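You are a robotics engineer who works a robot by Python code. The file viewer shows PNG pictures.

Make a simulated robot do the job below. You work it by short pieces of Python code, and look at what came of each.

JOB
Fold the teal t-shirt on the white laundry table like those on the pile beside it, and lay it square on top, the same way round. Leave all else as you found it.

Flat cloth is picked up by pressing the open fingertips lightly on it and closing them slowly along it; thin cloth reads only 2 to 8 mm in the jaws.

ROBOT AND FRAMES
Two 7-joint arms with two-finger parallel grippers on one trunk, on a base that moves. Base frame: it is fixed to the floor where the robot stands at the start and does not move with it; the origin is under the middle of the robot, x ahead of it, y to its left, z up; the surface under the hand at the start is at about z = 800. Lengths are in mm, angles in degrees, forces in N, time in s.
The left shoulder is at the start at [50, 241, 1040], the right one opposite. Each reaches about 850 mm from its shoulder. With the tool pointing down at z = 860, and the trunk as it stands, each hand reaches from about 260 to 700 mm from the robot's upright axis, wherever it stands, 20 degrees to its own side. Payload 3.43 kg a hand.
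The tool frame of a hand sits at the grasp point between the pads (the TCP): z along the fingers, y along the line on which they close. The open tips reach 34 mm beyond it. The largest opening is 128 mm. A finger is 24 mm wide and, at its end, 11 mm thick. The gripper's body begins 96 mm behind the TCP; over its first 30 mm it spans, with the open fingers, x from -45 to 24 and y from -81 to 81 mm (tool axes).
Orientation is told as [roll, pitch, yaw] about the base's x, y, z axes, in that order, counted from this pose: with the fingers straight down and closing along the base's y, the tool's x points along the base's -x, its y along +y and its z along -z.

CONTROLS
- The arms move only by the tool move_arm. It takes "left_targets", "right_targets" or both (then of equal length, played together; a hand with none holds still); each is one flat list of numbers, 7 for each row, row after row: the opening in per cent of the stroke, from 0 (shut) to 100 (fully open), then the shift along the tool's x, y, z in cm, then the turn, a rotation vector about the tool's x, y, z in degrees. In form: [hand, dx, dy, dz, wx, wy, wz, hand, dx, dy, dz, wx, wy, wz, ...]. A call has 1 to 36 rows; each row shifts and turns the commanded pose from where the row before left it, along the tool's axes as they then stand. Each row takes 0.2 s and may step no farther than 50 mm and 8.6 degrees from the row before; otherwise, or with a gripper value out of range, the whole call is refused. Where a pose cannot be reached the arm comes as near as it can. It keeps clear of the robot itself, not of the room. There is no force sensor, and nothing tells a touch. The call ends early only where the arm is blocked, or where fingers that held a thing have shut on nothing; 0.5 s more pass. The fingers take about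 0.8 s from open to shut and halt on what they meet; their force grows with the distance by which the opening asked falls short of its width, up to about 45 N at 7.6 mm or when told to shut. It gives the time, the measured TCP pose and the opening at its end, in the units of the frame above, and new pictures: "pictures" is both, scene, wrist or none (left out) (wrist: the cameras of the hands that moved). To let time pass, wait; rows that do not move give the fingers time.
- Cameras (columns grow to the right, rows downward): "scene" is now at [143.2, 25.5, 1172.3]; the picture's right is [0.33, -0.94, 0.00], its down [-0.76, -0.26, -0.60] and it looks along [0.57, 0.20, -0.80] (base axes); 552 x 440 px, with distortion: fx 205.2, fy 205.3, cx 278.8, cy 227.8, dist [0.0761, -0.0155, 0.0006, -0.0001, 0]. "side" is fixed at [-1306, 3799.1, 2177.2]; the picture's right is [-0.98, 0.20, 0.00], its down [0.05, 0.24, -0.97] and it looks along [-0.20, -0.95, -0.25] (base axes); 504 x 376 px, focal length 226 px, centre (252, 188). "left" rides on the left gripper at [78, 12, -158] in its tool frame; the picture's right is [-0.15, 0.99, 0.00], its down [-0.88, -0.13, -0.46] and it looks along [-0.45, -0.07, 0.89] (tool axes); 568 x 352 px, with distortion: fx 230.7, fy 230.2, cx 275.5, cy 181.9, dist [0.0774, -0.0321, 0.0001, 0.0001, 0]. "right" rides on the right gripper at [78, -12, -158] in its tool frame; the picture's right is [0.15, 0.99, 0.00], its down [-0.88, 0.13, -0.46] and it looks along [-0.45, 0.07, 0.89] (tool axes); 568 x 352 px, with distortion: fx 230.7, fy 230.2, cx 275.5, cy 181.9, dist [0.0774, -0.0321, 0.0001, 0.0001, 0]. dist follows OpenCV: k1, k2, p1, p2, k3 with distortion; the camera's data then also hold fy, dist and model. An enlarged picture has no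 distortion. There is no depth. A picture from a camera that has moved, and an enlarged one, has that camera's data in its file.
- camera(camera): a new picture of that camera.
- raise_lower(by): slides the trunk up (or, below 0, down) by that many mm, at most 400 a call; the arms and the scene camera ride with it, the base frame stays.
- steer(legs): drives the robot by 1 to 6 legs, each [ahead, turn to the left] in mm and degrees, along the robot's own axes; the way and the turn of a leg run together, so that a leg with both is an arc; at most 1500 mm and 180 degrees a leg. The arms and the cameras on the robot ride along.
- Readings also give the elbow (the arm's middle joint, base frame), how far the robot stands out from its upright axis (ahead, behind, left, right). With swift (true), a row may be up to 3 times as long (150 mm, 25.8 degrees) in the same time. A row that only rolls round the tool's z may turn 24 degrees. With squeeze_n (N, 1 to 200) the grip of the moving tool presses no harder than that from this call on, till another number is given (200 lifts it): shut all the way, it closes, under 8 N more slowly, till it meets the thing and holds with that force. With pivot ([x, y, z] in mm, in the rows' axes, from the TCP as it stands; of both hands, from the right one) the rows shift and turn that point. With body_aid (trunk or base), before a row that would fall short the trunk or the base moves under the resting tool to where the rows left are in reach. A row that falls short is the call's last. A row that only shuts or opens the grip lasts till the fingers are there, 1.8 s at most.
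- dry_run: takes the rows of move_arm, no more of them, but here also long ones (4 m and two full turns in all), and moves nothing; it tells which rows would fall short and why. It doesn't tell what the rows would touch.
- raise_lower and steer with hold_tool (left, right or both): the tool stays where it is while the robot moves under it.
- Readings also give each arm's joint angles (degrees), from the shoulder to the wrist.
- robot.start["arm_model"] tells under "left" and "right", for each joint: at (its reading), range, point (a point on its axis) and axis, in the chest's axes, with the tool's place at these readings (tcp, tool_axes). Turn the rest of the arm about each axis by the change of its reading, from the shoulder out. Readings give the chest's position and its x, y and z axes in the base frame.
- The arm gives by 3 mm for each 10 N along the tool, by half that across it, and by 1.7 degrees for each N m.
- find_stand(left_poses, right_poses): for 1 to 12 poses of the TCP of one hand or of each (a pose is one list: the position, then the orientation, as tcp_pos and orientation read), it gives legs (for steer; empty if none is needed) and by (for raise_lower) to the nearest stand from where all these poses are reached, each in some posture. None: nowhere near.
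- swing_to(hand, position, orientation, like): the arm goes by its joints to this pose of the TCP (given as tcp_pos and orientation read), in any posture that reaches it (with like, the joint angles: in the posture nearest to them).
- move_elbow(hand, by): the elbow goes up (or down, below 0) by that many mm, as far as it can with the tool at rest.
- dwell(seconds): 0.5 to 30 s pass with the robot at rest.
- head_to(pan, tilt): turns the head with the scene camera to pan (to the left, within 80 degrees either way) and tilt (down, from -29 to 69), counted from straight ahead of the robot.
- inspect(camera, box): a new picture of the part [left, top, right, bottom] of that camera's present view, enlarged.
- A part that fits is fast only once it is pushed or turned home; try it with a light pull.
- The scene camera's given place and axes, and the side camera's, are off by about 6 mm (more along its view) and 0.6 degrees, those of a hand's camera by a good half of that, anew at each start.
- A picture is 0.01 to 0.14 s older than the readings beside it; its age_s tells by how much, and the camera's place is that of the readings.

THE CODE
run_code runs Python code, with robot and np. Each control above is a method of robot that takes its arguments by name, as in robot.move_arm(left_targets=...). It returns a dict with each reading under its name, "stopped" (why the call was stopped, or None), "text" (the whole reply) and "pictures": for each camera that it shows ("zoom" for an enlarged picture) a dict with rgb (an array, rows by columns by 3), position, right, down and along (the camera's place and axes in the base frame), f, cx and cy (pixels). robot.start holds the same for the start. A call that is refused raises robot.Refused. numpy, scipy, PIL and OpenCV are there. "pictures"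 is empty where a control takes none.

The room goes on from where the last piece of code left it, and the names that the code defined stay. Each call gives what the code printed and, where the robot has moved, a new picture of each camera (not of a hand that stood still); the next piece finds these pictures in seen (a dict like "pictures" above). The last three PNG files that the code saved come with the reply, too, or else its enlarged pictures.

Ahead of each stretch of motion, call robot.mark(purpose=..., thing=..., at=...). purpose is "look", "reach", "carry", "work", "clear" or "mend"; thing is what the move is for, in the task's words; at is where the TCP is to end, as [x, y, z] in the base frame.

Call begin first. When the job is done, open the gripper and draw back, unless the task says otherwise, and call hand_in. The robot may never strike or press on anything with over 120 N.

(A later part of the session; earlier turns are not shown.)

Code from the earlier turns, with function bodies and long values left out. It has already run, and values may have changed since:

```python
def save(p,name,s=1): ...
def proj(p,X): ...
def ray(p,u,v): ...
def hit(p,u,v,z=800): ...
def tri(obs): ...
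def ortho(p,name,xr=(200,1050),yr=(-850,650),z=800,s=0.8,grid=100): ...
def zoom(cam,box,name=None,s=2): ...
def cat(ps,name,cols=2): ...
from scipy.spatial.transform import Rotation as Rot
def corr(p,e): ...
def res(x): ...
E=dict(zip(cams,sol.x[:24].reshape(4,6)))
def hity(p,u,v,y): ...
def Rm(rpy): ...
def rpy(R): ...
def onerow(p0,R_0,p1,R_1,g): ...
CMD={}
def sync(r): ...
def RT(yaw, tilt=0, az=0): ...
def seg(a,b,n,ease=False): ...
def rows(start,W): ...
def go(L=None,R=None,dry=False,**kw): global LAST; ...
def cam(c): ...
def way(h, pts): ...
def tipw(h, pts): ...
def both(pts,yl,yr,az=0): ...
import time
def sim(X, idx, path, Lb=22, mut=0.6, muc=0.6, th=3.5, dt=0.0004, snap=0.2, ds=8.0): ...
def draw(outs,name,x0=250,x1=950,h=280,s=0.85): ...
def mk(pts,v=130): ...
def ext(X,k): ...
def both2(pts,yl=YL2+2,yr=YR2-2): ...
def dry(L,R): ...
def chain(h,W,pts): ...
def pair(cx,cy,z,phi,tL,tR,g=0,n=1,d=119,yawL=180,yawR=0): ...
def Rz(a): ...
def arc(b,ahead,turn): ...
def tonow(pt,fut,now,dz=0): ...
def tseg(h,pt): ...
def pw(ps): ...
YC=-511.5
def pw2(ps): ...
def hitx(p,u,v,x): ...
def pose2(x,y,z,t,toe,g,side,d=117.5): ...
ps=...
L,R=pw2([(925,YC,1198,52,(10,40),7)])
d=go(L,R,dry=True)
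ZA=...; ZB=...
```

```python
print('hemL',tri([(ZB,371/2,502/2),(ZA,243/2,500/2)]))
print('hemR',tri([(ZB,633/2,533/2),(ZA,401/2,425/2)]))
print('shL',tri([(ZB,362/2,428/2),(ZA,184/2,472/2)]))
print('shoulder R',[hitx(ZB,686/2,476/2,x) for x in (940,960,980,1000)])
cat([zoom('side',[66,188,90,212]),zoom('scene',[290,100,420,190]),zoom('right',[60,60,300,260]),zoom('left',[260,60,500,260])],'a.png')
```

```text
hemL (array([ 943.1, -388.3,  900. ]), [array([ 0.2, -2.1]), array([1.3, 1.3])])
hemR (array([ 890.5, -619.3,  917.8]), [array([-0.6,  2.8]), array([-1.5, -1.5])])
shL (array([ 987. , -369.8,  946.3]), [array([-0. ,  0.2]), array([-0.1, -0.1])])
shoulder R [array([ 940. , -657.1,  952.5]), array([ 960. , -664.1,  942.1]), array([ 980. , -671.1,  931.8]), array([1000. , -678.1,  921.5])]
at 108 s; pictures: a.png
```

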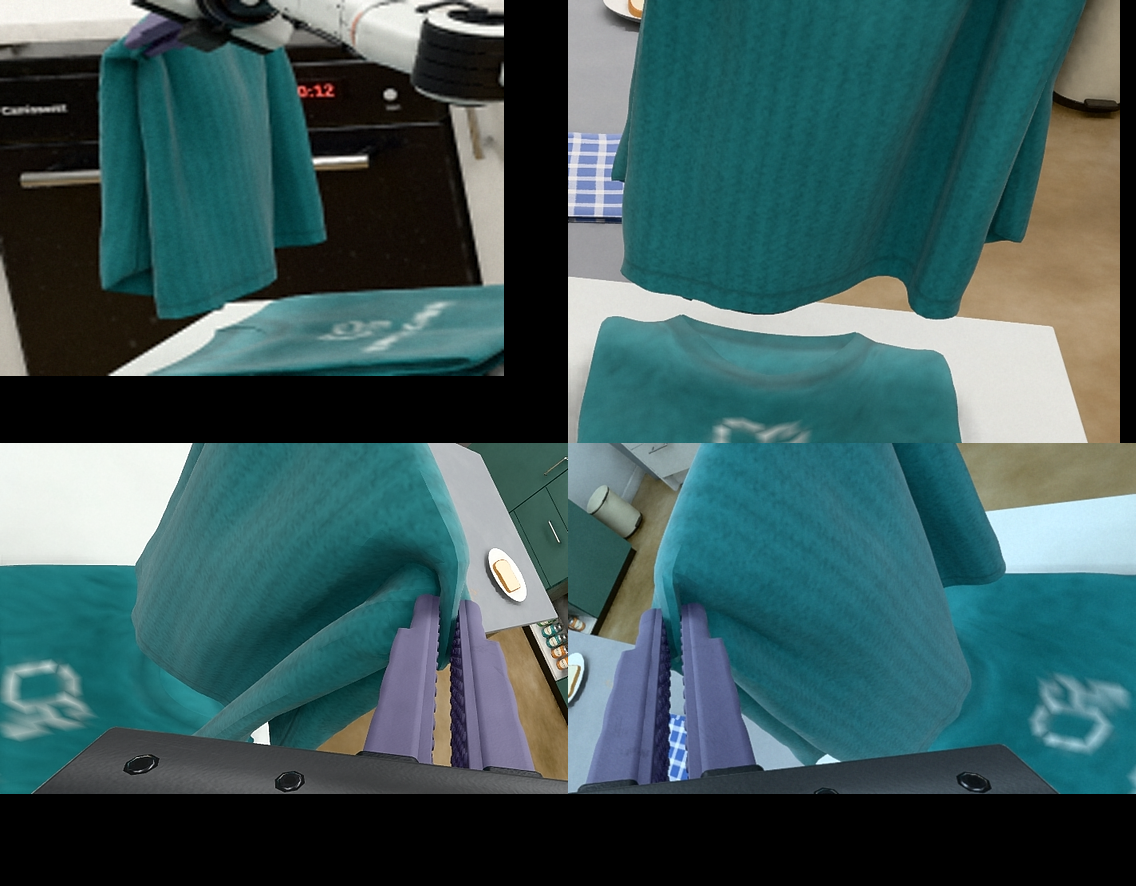

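```python
def Rx(a): return Rot.from_euler('x',a,degrees=True).as_matrix()
HD={1:117.5,-1:117.5}
def pose3(c,t,rho,psi,toe,g,side):
    R_0=RT(90*side,t,0);P=np.array([0,side*HD[side],0.])-20*R_0[:,2]
    Rr=R_0@Rot.from_euler('y',toe,degrees=True).as_matrix();Q=Rz(psi)@Rx(rho)
    return [np.array(c,float)+Q@(P-14*Rr[:,2]),Q@Rr,g]
def pw3(ps):
    # (centre, tilt, roll, yaw, (toeL,toeR), rows)
    out=[]
    for h,s in(('left',1),('right',-1)):
        cur=CMD[h];W=[]
        for p in ps:
            nx=pose3(p[0],p[1],p[2],p[3],p[4][0 if s>0 else 1],0,s);W+=seg(cur,nx,p[5]);cur=nx
        out.append(W)
    return out
L,R=pw3([((850,YC,1228),45,33,0,(10,10),12)])
d=go(L,R,dry=True)
if 'every row' in d['text']:
    robot.mark(purpose='mend',thing='left side flaps of the folded teal t-shirt',at=[float(v) for v in L[-1][0]])
    go(L,R);time.sleep(1.0)
    ZA=corr(zoom('side',[60,170,120,220],'a.png',2),E['side']);ZB=corr(zoom('scene',[200,0,480,270],'b.png',2),E['scene'])
```

```text
left_targets 12 max step 10.6 6.1
right_targets 12 max step 6.7 0.8
left hand would fall short: row 11, 12 (row 11: the arm would meet the robot's body; short by 4.0 mm and 2.0 degrees; the last pose is in reach with the trunk moved by 50.0 mm; with body_aid the robot looks for a place from which the rows are in reach)
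at 108 s; pictures: scene, side
```

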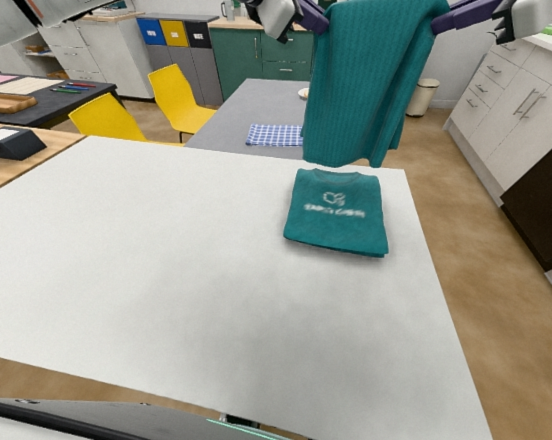

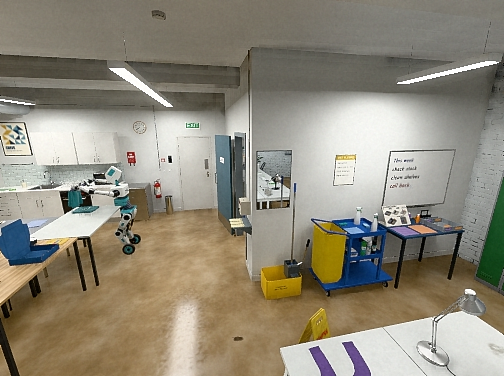

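```python
for c,t,toe in (((850,-470,1225),55,(12,10)),((850,-440,1225),55,(15,10)),((870,-470,1225),62,(15,10))):
    L,R=pw3([(c,t,33,0,toe,12)]);tx=dry(L,R);print(c,t,toe,tx)
    if 'every row' in tx: break
if 'every row' in tx:
    robot.mark(purpose='mend',thing='left side flaps of the folded teal t-shirt',at=[float(v) for v in L[-1][0]])
    go(L,R);time.sleep(1.0)
    ZA=corr(zoom('side',[60,170,120,220],'a.png',2),E['side']);ZB=corr(zoom('scene',[200,0,480,270],'b.png',2),E['scene'])
```

```text
(850, -470, 1225) 55 (12, 10) every row is in reach
t 111.4 stopped None base [154.0, -459.8, -0.1] chest [155.5, -456.7, 1151.3]
left [822.1, -379.0, 1306.9] [-49.9, -25.5, 79.3] open 7.6 err [-0.3  0.5  0.1] q [133.4, 6.4, -107.9, 57.8, -93.7, 74.3, -62.2]
right [822.2, -580.5, 1176.9] [61.1, 38.3, -79.5] open 7.6 err [-0.1  0.6  1. ] q [115.7, 44.3, -104.7, 94.9, -108.1, 30.8, -7.9]
at 114 s; pictures: scene, right, left, side, a.png, b.png
```

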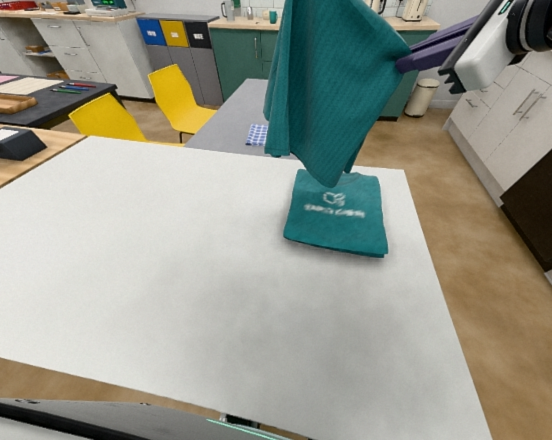

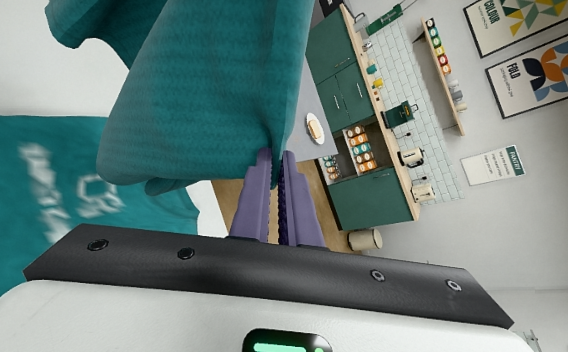

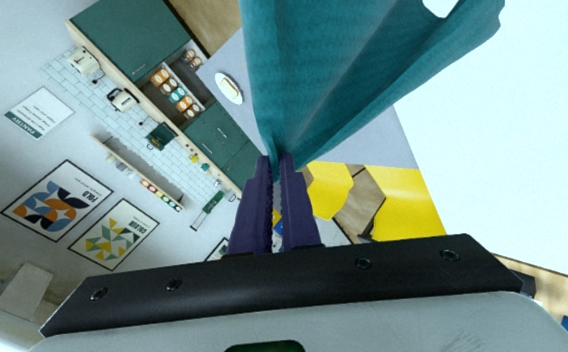

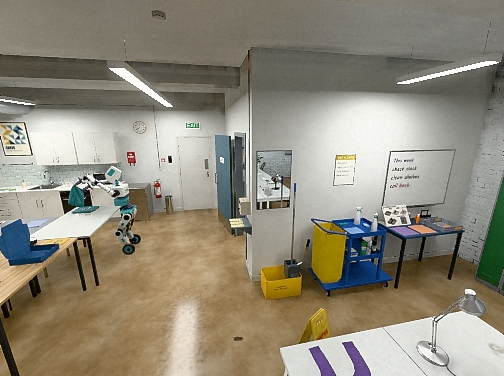

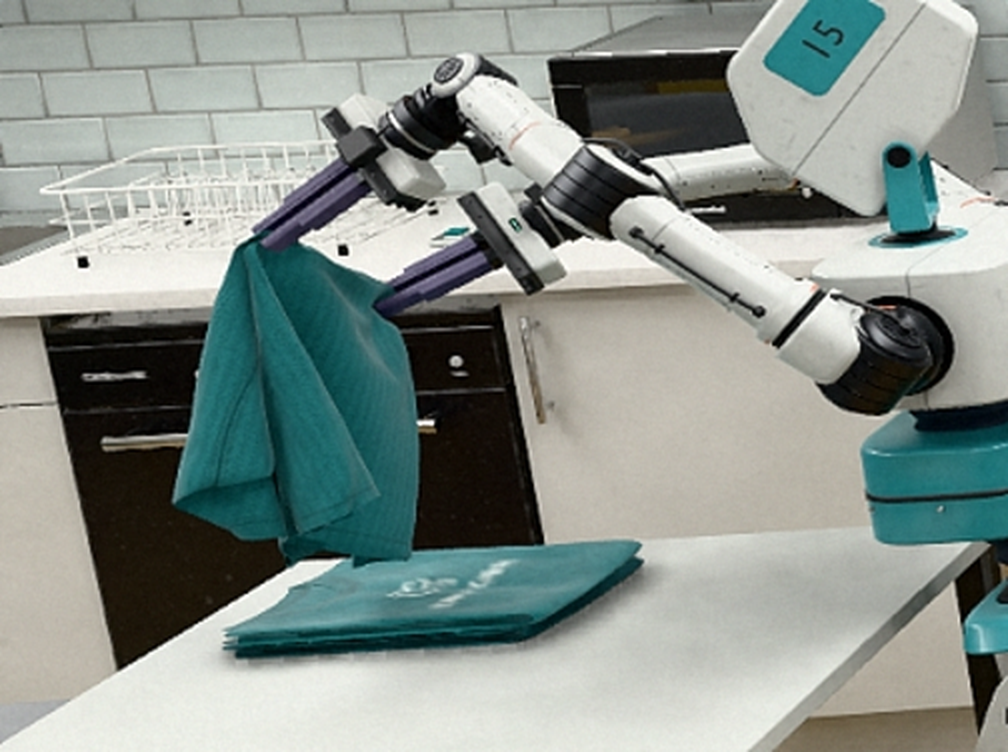

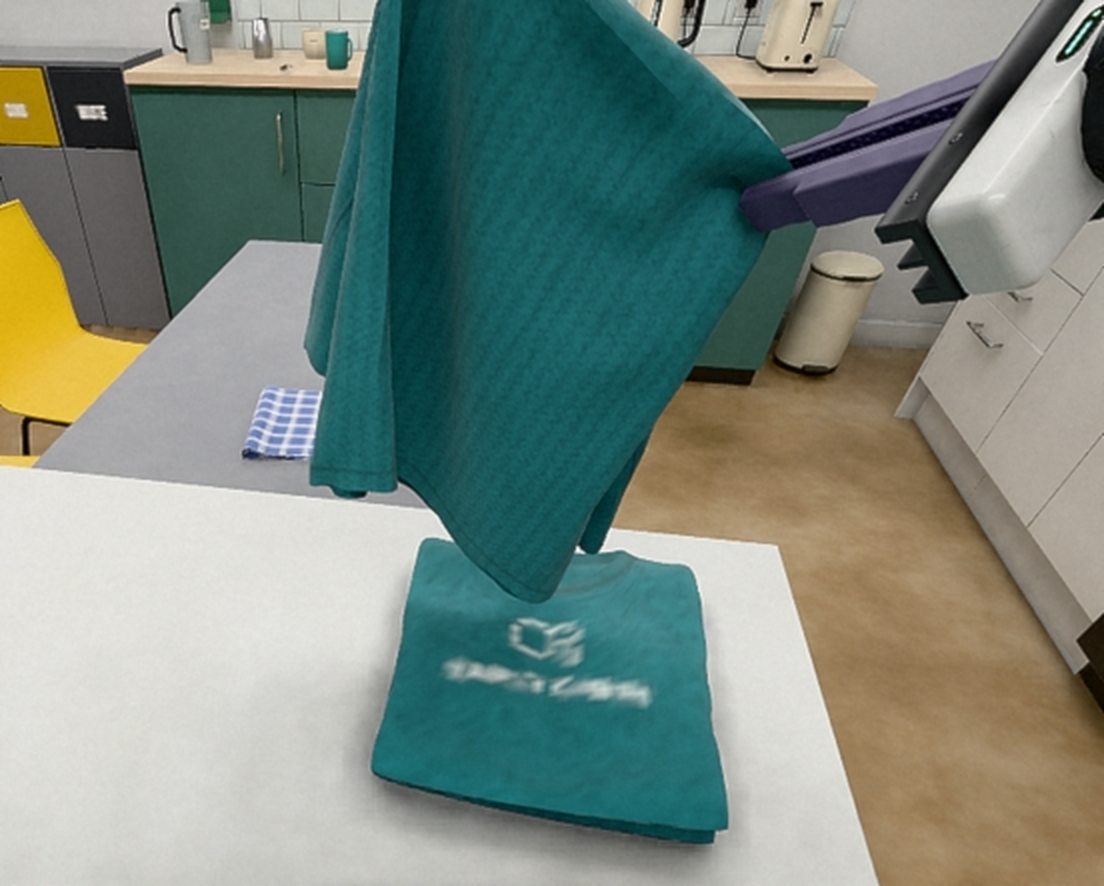

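```python
L,R=pw3([((860,YC,1205),40,0,0,(18,18),12)])
tx=dry(L,R);print(tx)
if 'every row' in tx:
    robot.mark(purpose='mend',thing='level the folded teal t-shirt',at=[float(v) for v in L[-1][0]])
    go(L,R);time.sleep(1.0)
    ZA=corr(zoom('side',[60,170,120,220],'a.png',2),E['side']);ZB=corr(zoom('scene',[200,0,480,270],'b.png',2),E['scene'])
```

```text
every row is in reach
t 117.3 stopped None base [154.0, -459.8, -0.1] chest [155.3, -456.9, 1151.3]
left [838.7, -389.7, 1231.3] [-41.4, 13.8, 78.2] open 7.2 err [ 0.1 -0.   0.8] q [120.7, 16.5, -97.5, 55.1, -76.4, 65.7, -55.5]
right [837.8, -632.4, 1230.4] [41.6, 13.7, -78.4] open 7.2 err [-0.8  0.9 -0.1] q [122.0, 29.9, -99.8, 60.2, -72.6, 66.0, -64.7]
at 119 s; pictures: scene, right, left, side, a.png, b.png
```

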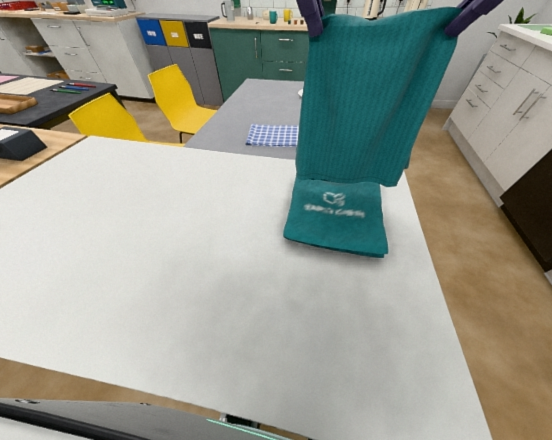

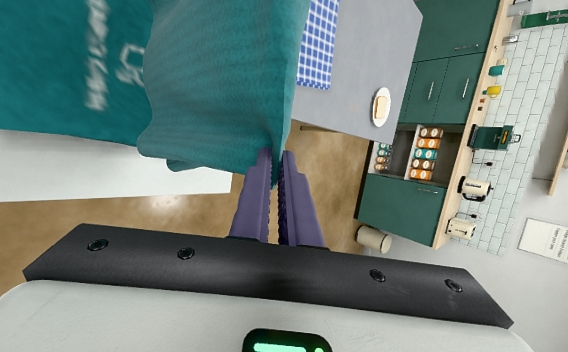

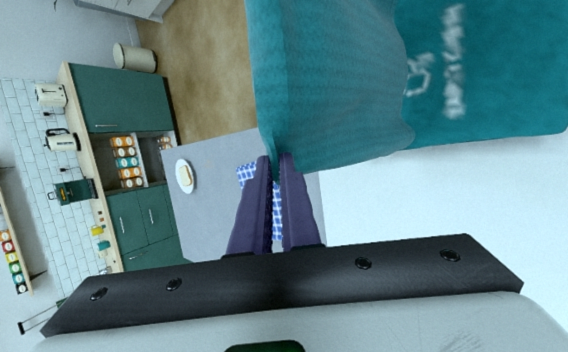

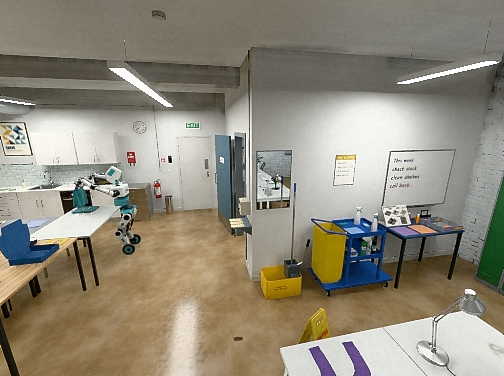

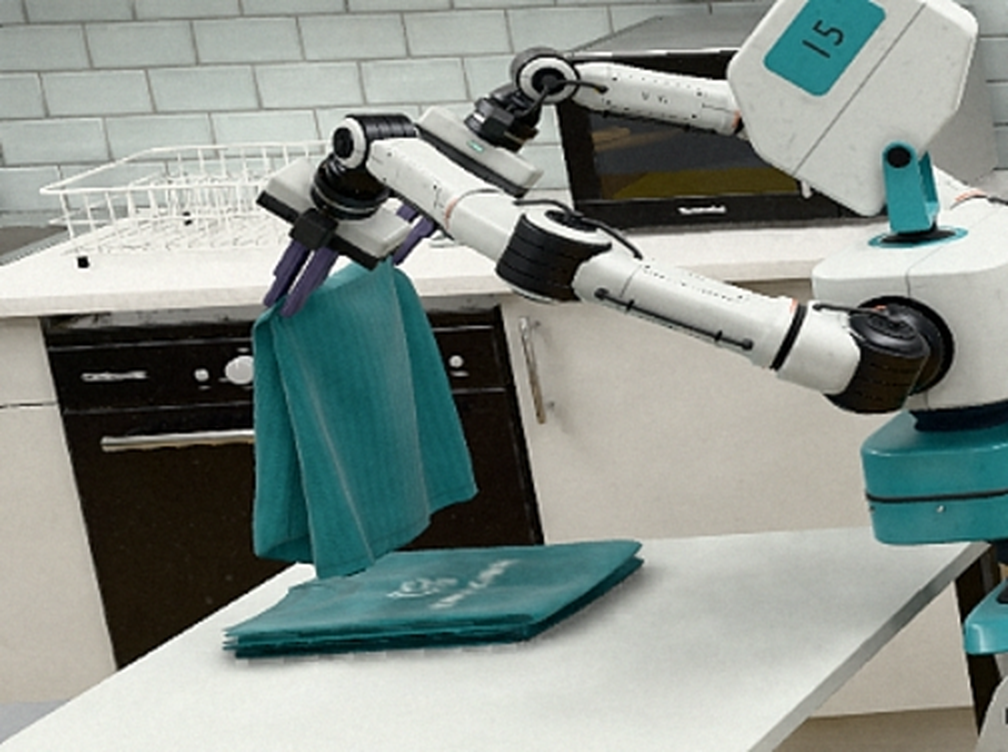

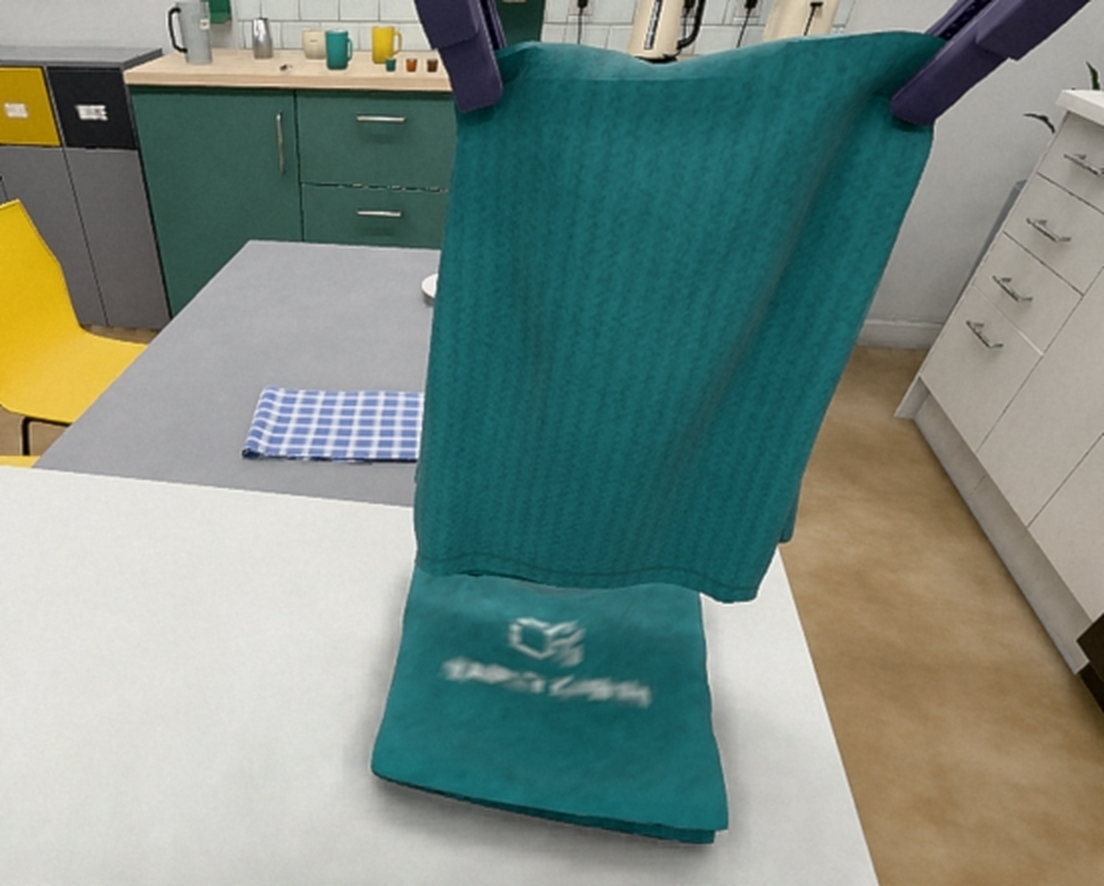

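```python
T=(12,32)
ps=[(925,YC,1200,53,(14,20),4,0,119),(975,YC,1172,62,T,4,0,120),(980,YC,1140,64,T,2,0,120),(962,YC,1120,63,T,2,0,120),(915,YC,1096,61,T,3,0,120),(850,YC,1046,58,T,4,0,120)]
ps2=[(770,YC,972,55,(8,20),4,0,120),(715,YC,905,53,(4,8),4,0,120),(690,YC,872,52,(0,0),3,0,120)]
tx=dry(*pw2(ps+ps2));print(tx)
if 'every row' in tx:
    robot.mark(purpose='carry',thing='lay the folded teal t-shirt on the pile',at=[653,-392,883])
    go(*pw2(ps))
    zoom('side',[60,185,110,225],'a.png',2);zoom('scene',[240,80,450,280],'b.png',2);
```

```text
every row is in reach
t 123.4 stopped None base [154.0, -459.8, -0.1] chest [155.6, -456.9, 1149.7]
left [821.5, -385.4, 1061.4] [-65.6, 37.9, 77.1] open 7.2 err [ 0.1 -0.2  0.2] q [92.7, 40.0, -95.5, 99.5, -149.8, 33.6, 18.1]
right [821.8, -637.4, 1062.0] [65.8, 37.6, -76.9] open 7.2 err [0.4 0.4 0.8] q [95.8, 54.9, -99.7, 100.1, -135.9, 20.9, 1.9]
at 124 s; pictures: scene, right, left, side, a.png, b.png
```

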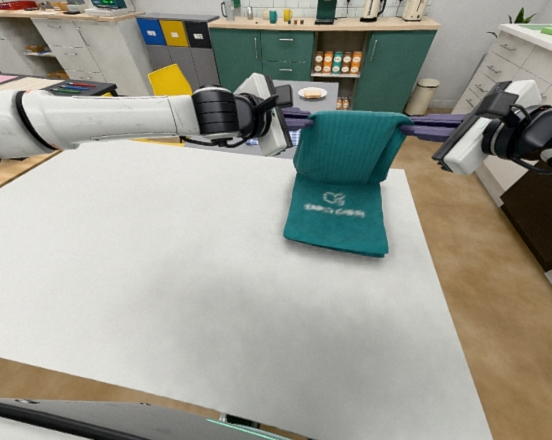

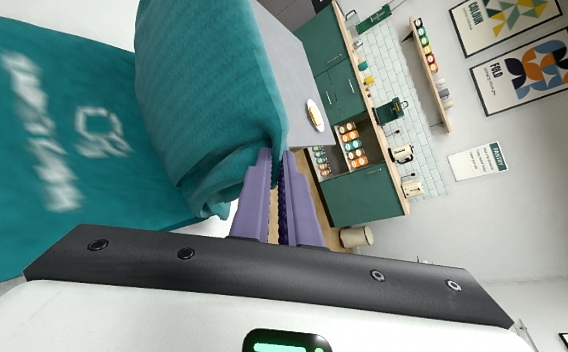

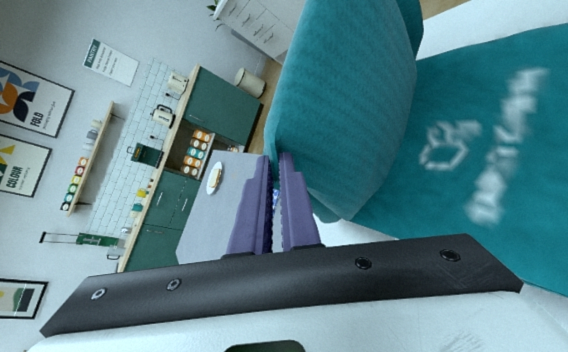

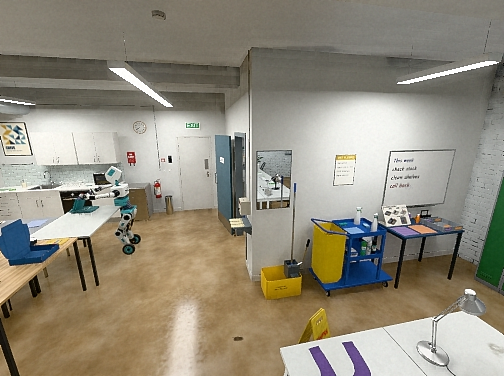

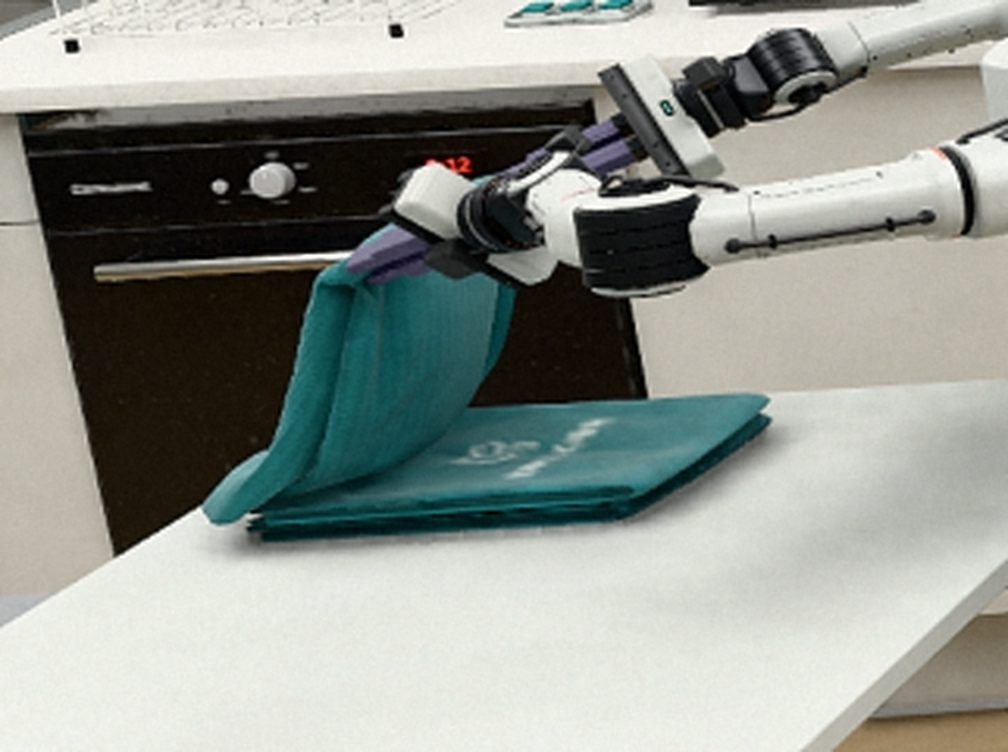

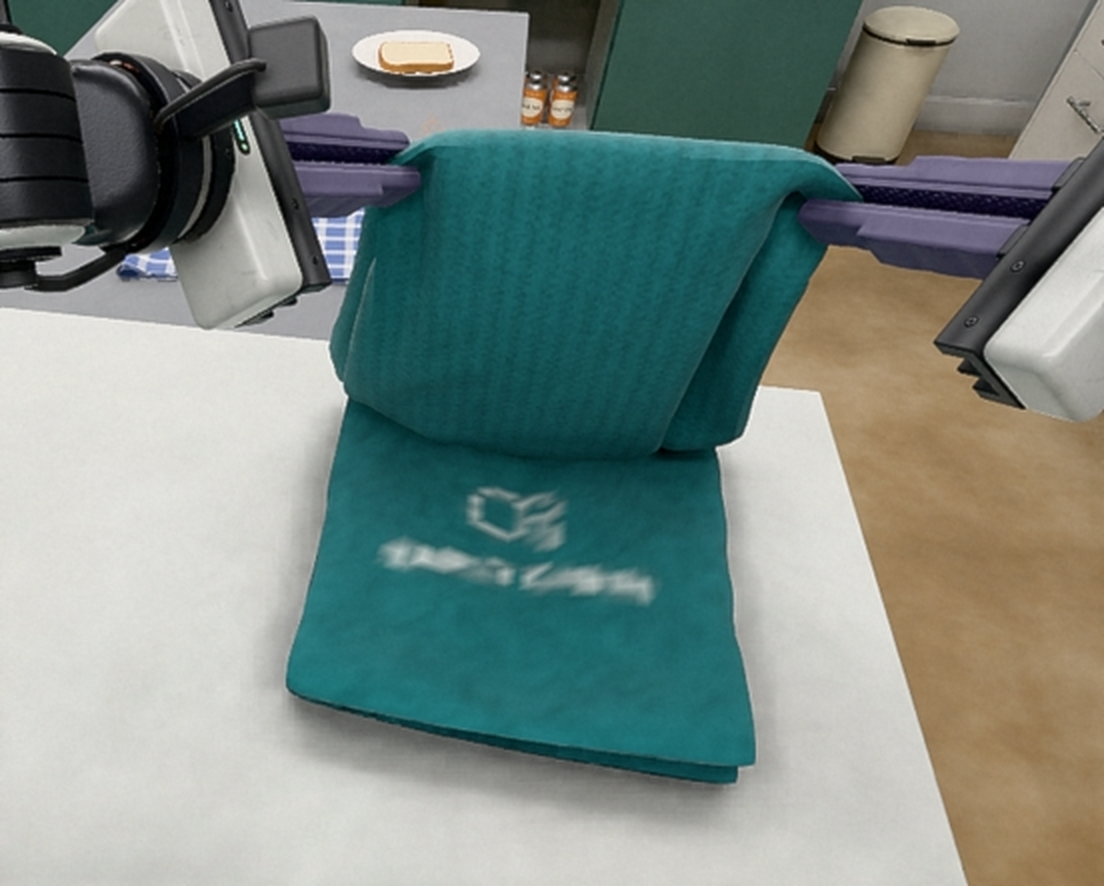

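```python
go(*pw2(ps2))
ZA=corr(zoom('side',[62,192,104,224],'a.png',2),E['side']);ZB=corr(zoom('scene',[250,130,430,290],'b.png',2),E['scene'])
ortho(ZB,'c.png',xr=(600,1100),yr=(-750,-300),z=850,s=1.8,grid=50);
```

```text
t 126.5 stopped None base [154.0, -459.8, -0.1] chest [155.3, -456.7, 1148.1]
left [663.0, -391.3, 893.1] [-52.0, 0.1, 90.2] open 7.2 err [-0.2  0.2  0.2] q [88.3, 23.9, -110.5, 119.5, -153.7, 85.2, 18.7]
right [663.2, -631.0, 893.3] [52.1, -0.1, -89.9] open 7.2 err [-0.   0.5  0.4] q [84.6, 48.0, -108.3, 128.6, -161.1, 75.9, 7.9]
at 127 s; pictures: scene, right, left, side, a.png, b.png, c.png
```

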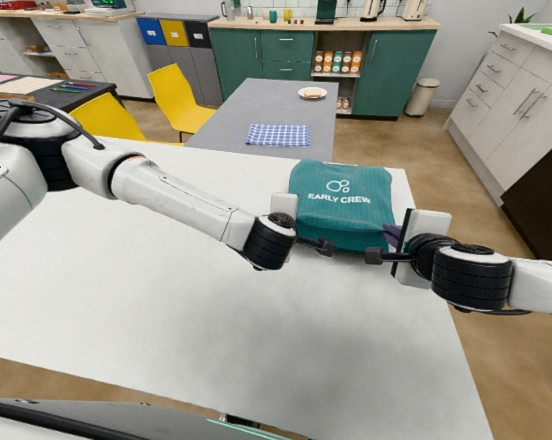

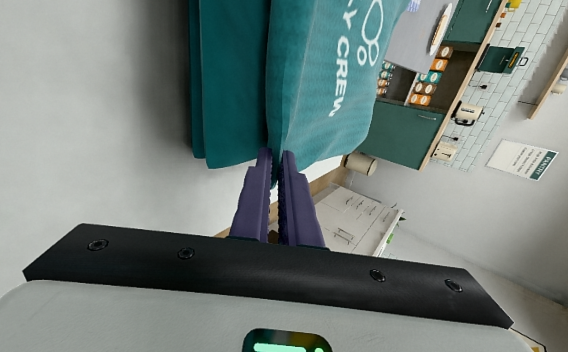

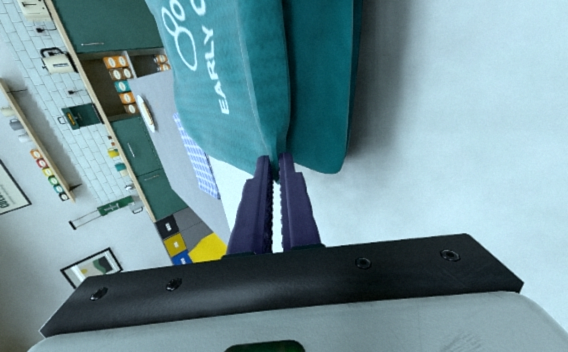

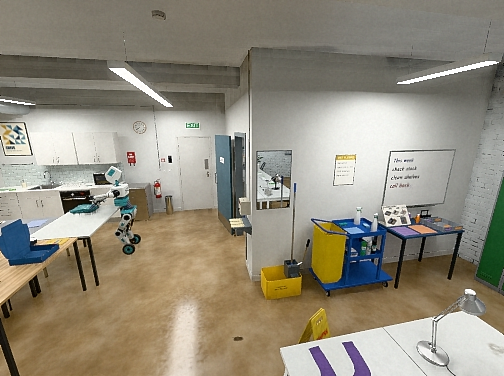

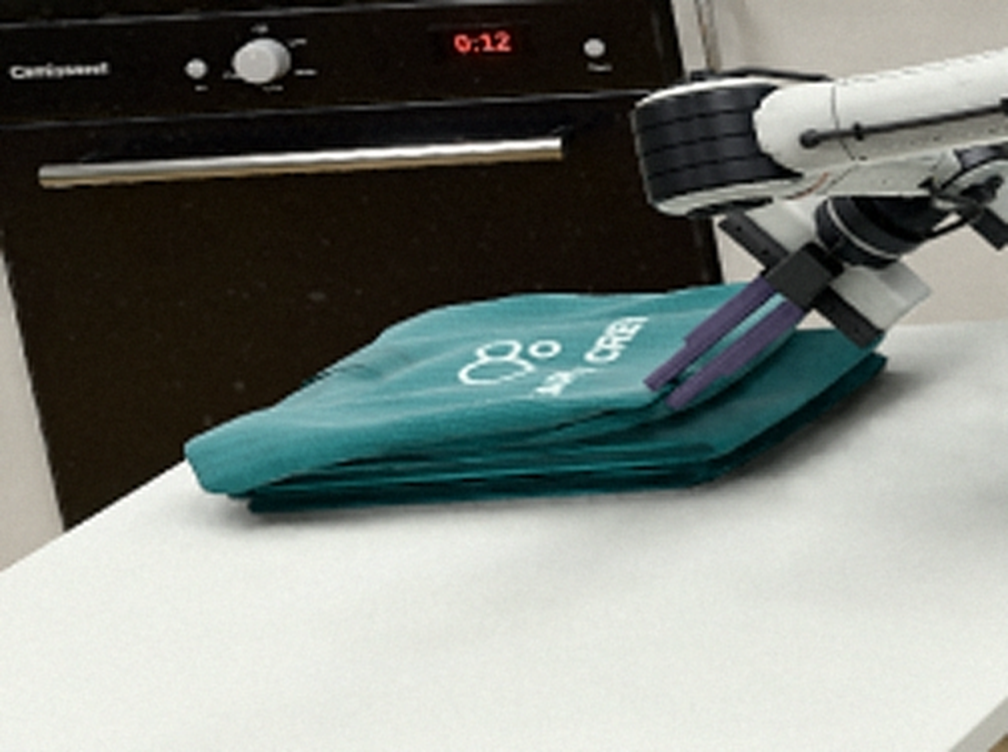

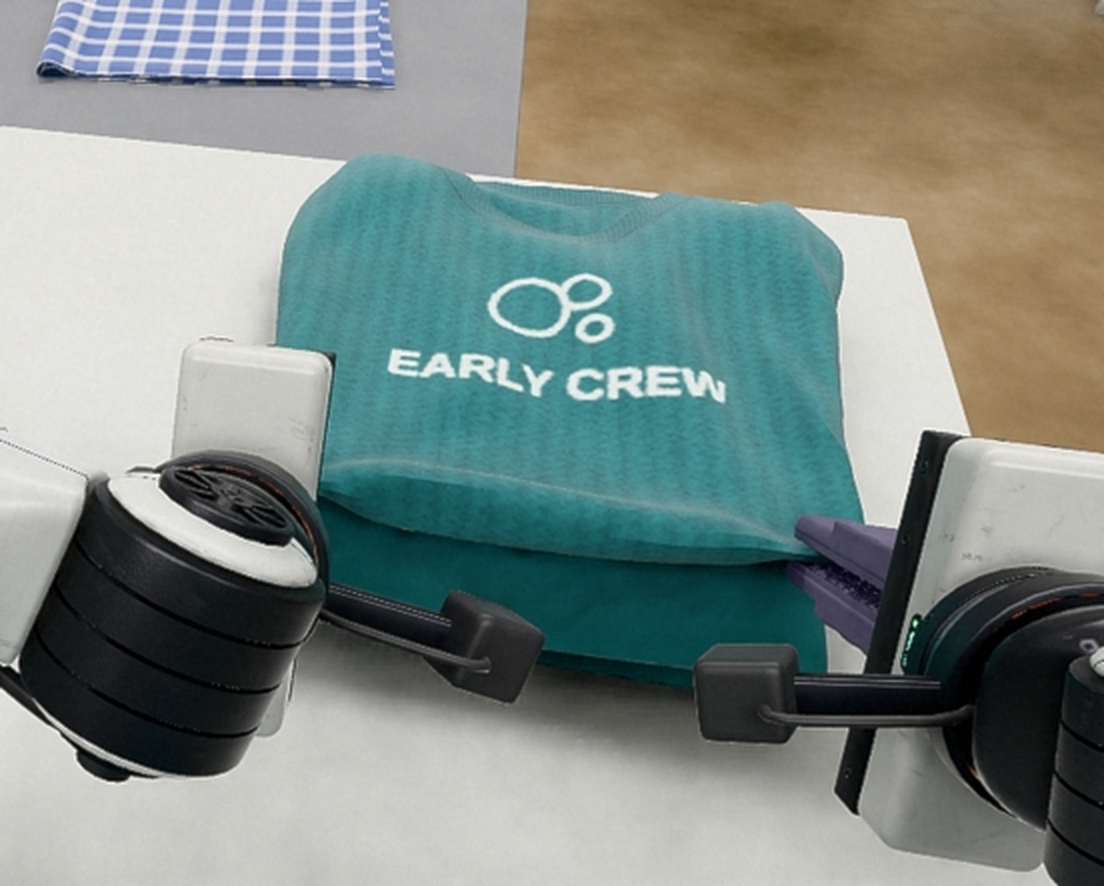

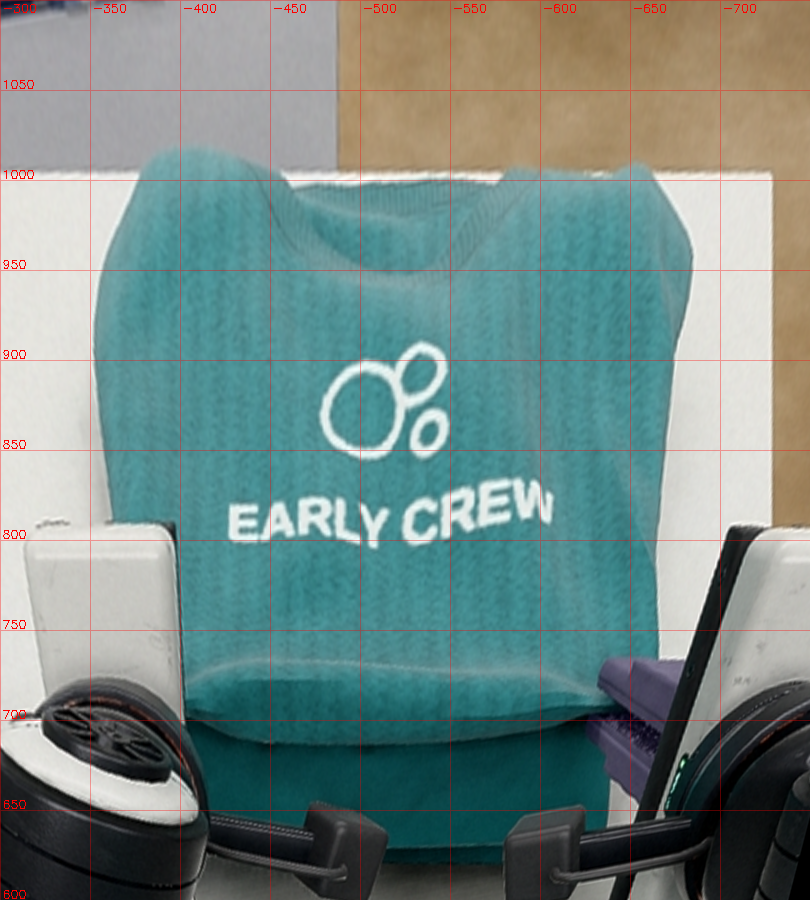

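```python
ps=[(677,YC,858,52,(0,0),2,0,120),(677,YC,860,52,(0,0),1,24,120),(664,YC,864,52,(4,0),2,24,138),(645,YC,874,52,(14,0),2,30,175)]
tx=dry(*pw2(ps));print(tx)
if 'every row' in tx:
    robot.mark(purpose='carry',thing='lay the folded teal t-shirt on the pile',at=[650,-392,879])
    go(*pw2(ps[:1]))
    robot.mark(purpose='clear',thing='folded teal t-shirt',at=[618,-333,895])
    go(*pw2(ps[1:]))
    ZA=corr(zoom('side',[62,192,104,224],'a.png',2),E['side']);ZB=corr(zoom('scene',[250,130,430,290],'b.png',2),E['scene'])
    ortho(ZB,'c.png',xr=(600,1100),yr=(-750,-300),z=850,s=1.8,grid=50);
```

```text
left hand would fall short: row 7 (row 7: joint 5 at its end (1 is at the shoulder); short by 18.0 mm and 4.0 degrees; another posture of the arm reaches the last pose; with body_aid the robot looks for a place from which the rows are in reach)
right hand would fall short: row 5, 6, 7 (row 5: joint 5 at its end (1 is at the shoulder); short by 12.0 mm and 2.0 degrees; another posture of the arm reaches the last pose; with body_aid the robot looks for a place from which the rows are in reach)
at 127 s; pictures: scene, side
```

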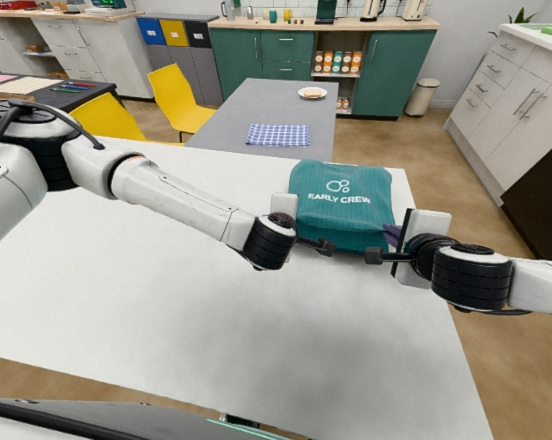

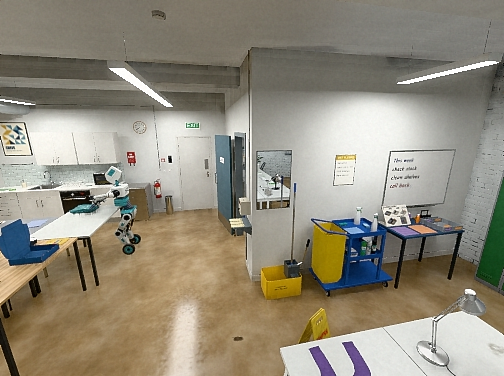

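```python
ps=[(676,YC,858,47,(0,0),2,0,120),(676,YC,860,47,(0,0),1,24,120),(666,YC,863,43,(0,0),2,24,140),(648,YC,876,36,(0,0),2,30,178)]
tx=dry(*pw2(ps));print(tx)
if 'every row' in tx:
    robot.mark(purpose='carry',thing='lay the folded teal t-shirt on the pile',at=[651,-392,881])
    go(*pw2(ps[:1]))
    robot.mark(purpose='clear',thing='folded teal t-shirt',at=[628,-333,903])
    go(*pw2(ps[1:]))
    ZA=corr(zoom('side',[62,192,104,224],'a.png',2),E['side']);ZB=corr(zoom('scene',[250,130,430,290],'b.png',2),E['scene'])
    ortho(ZB,'c.png',xr=(600,1100),yr=(-750,-300),z=850,s=1.8,grid=50);
```

```text
every row is in reach
t 127.8 stopped None base [154.0, -459.8, -0.1] chest [155.3, -456.9, 1148.1]
left [651.5, -392.5, 881.7] [-47.2, 0.0, 90.2] open 7.2 err [ 0.4 -1.   0.5] q [87.9, 24.1, -109.2, 119.4, -149.0, 84.2, 17.1]
right [651.6, -631.6, 881.3] [47.3, 0.1, -90.0] open 7.2 err [ 0.5 -0.1  0.1] q [84.8, 48.2, -107.8, 128.7, -155.7, 75.2, 6.3]
t 129.3 stopped None base [154.0, -459.8, -0.1] chest [155.3, -456.7, 1149.4]
left [628.0, -334.1, 903.2] [-36.2, 0.1, 90.0] open 30.2 err [-0.  -0.6 -0.3] q [93.2, 37.6, -105.2, 126.2, -132.7, 79.5, 6.4]
right [628.5, -689.4, 903.7] [36.1, 0.1, -89.8] open 30.2 err [0.5 0.1 0.2] q [93.7, 61.1, -106.4, 131.0, -133.6, 69.4, -9.6]
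at 129 s; pictures: scene, right, left, side, a.png, b.png, c.png
```

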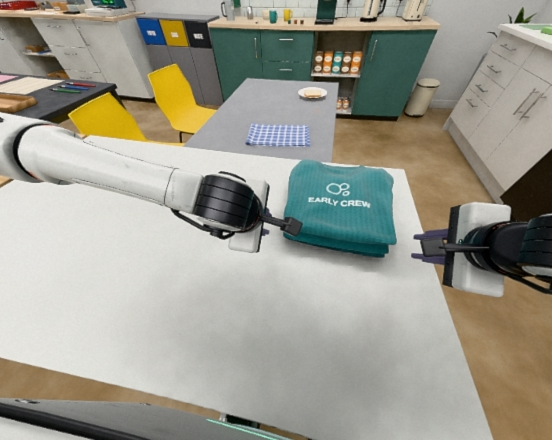

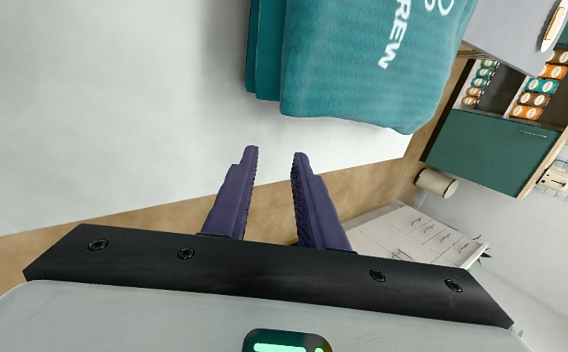

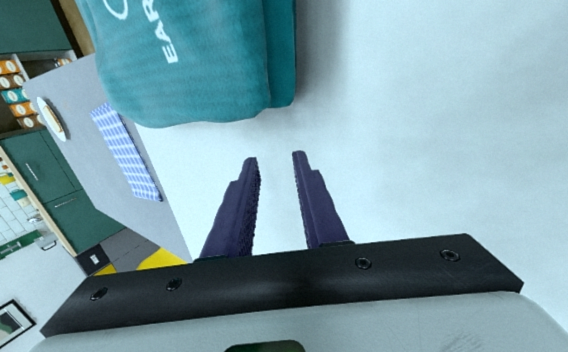

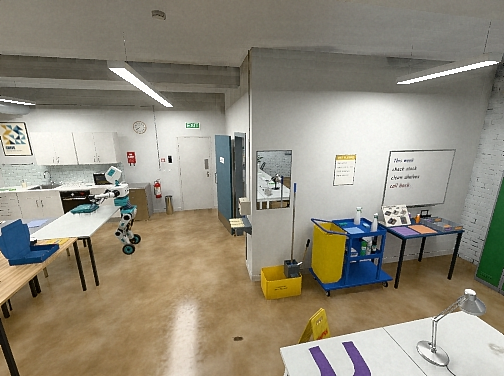

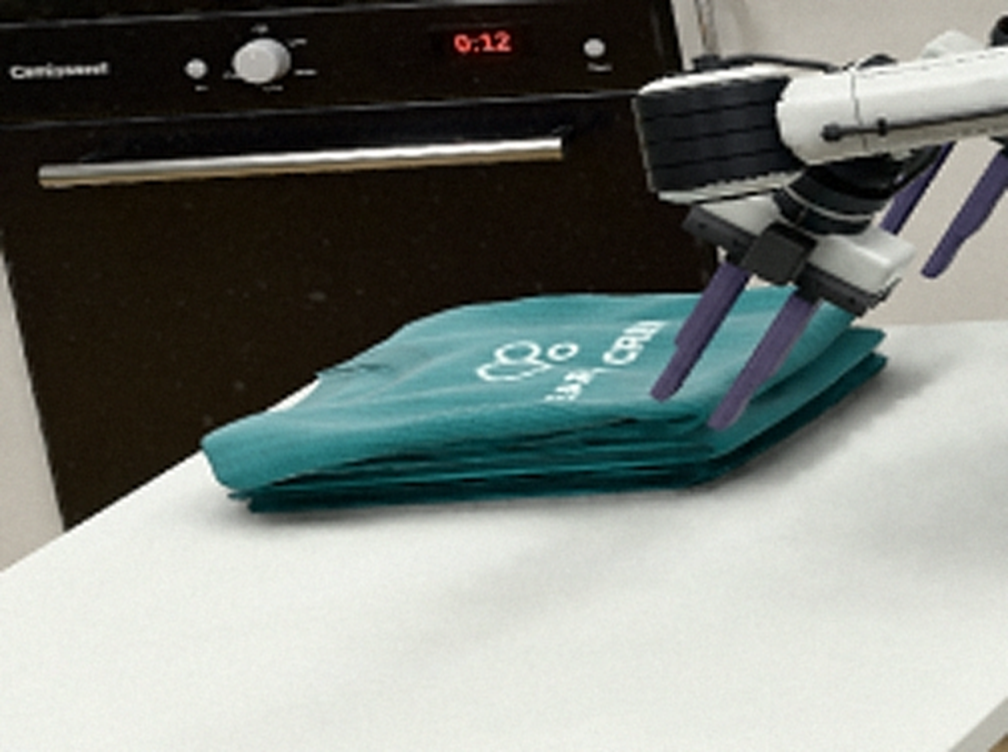

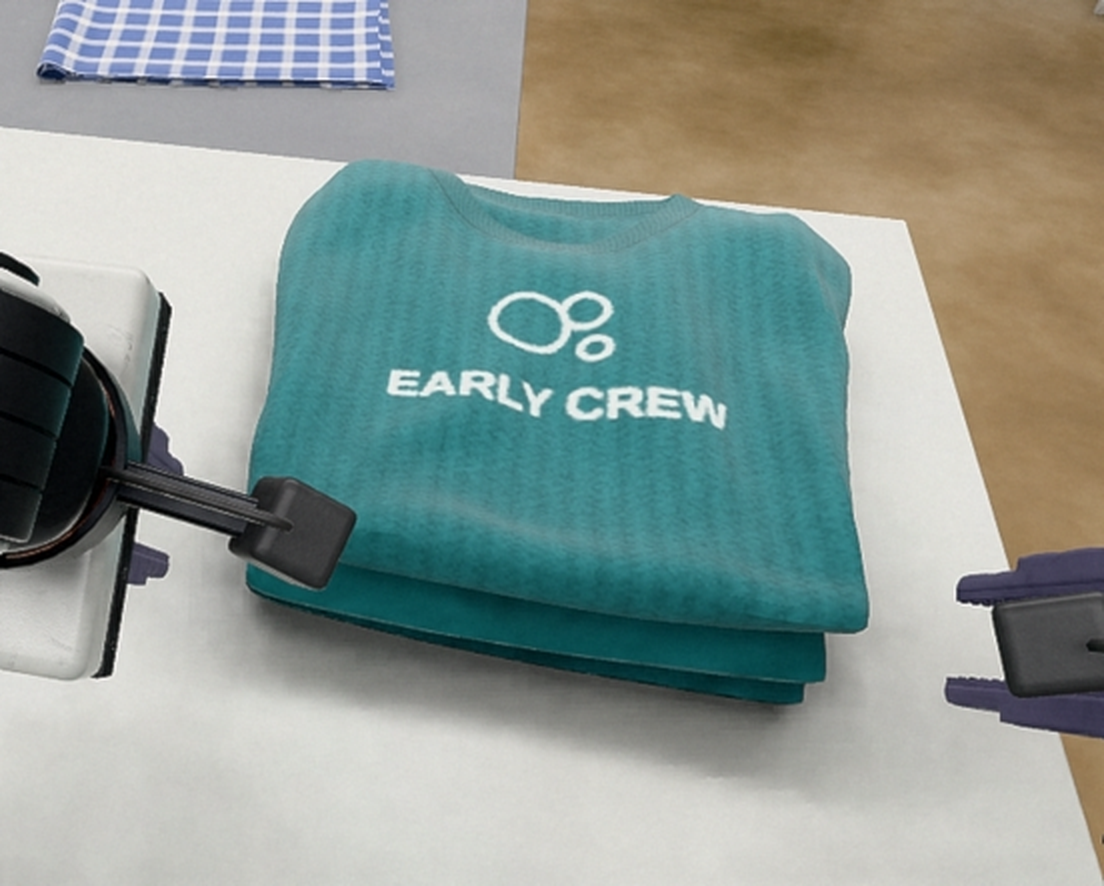

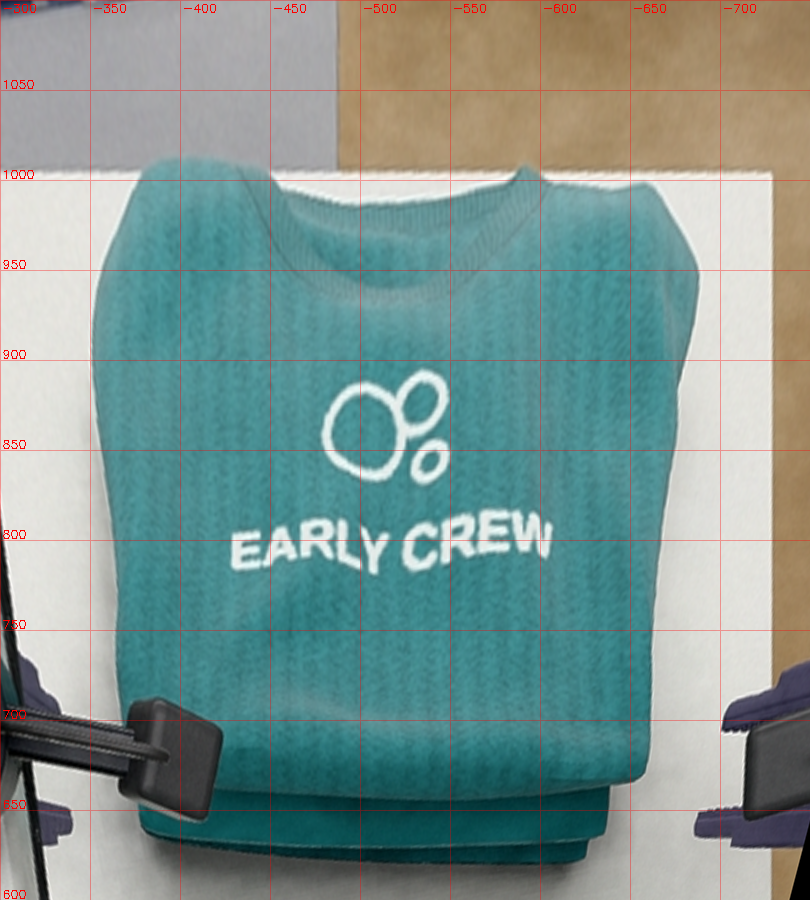

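```python
ZL=corr(zoom('left',[70,0,310,150],'a.png',2),E['left']);ZR=corr(zoom('right',[235,0,475,150],'b.png',2),E['right'])
ZC=corr(zoom('side',[70,206,98,221],'c.png',2.4),E['side'])
print('small circle',tri([(ZB,595/2,346/2),(ZA,563/2,350/2)]))
print('big circle',tri([(ZB,529/2,323/2),(ZA,505/2,368/2)]))
print('E',tri([(ZB,392/2,394/2),(ZA,560/2,402/2)]))
print('shL',tri([(ZB,352/2,162/2),(ZA,204/2,440/2)]))
```

```text
small circle (array([ 820.9, -534.6,  868.6]), [array([-0. ,  0.3]), array([-0.2, -0.1])])
big circle (array([ 842.4, -500. ,  865.6]), [array([ 0.2, -2.5]), array([1.6, 1.2])])
E (array([ 777.4, -431.6,  858.2]), [array([ 0.1, -1.9]), array([1.3, 0.8])])
shL (array([ 985.4, -382.9,  863.1]), [array([ 0.1, -0.6]), array([0.4, 0.4])])
at 129 s; pictures: a.png, b.png, c.png
```

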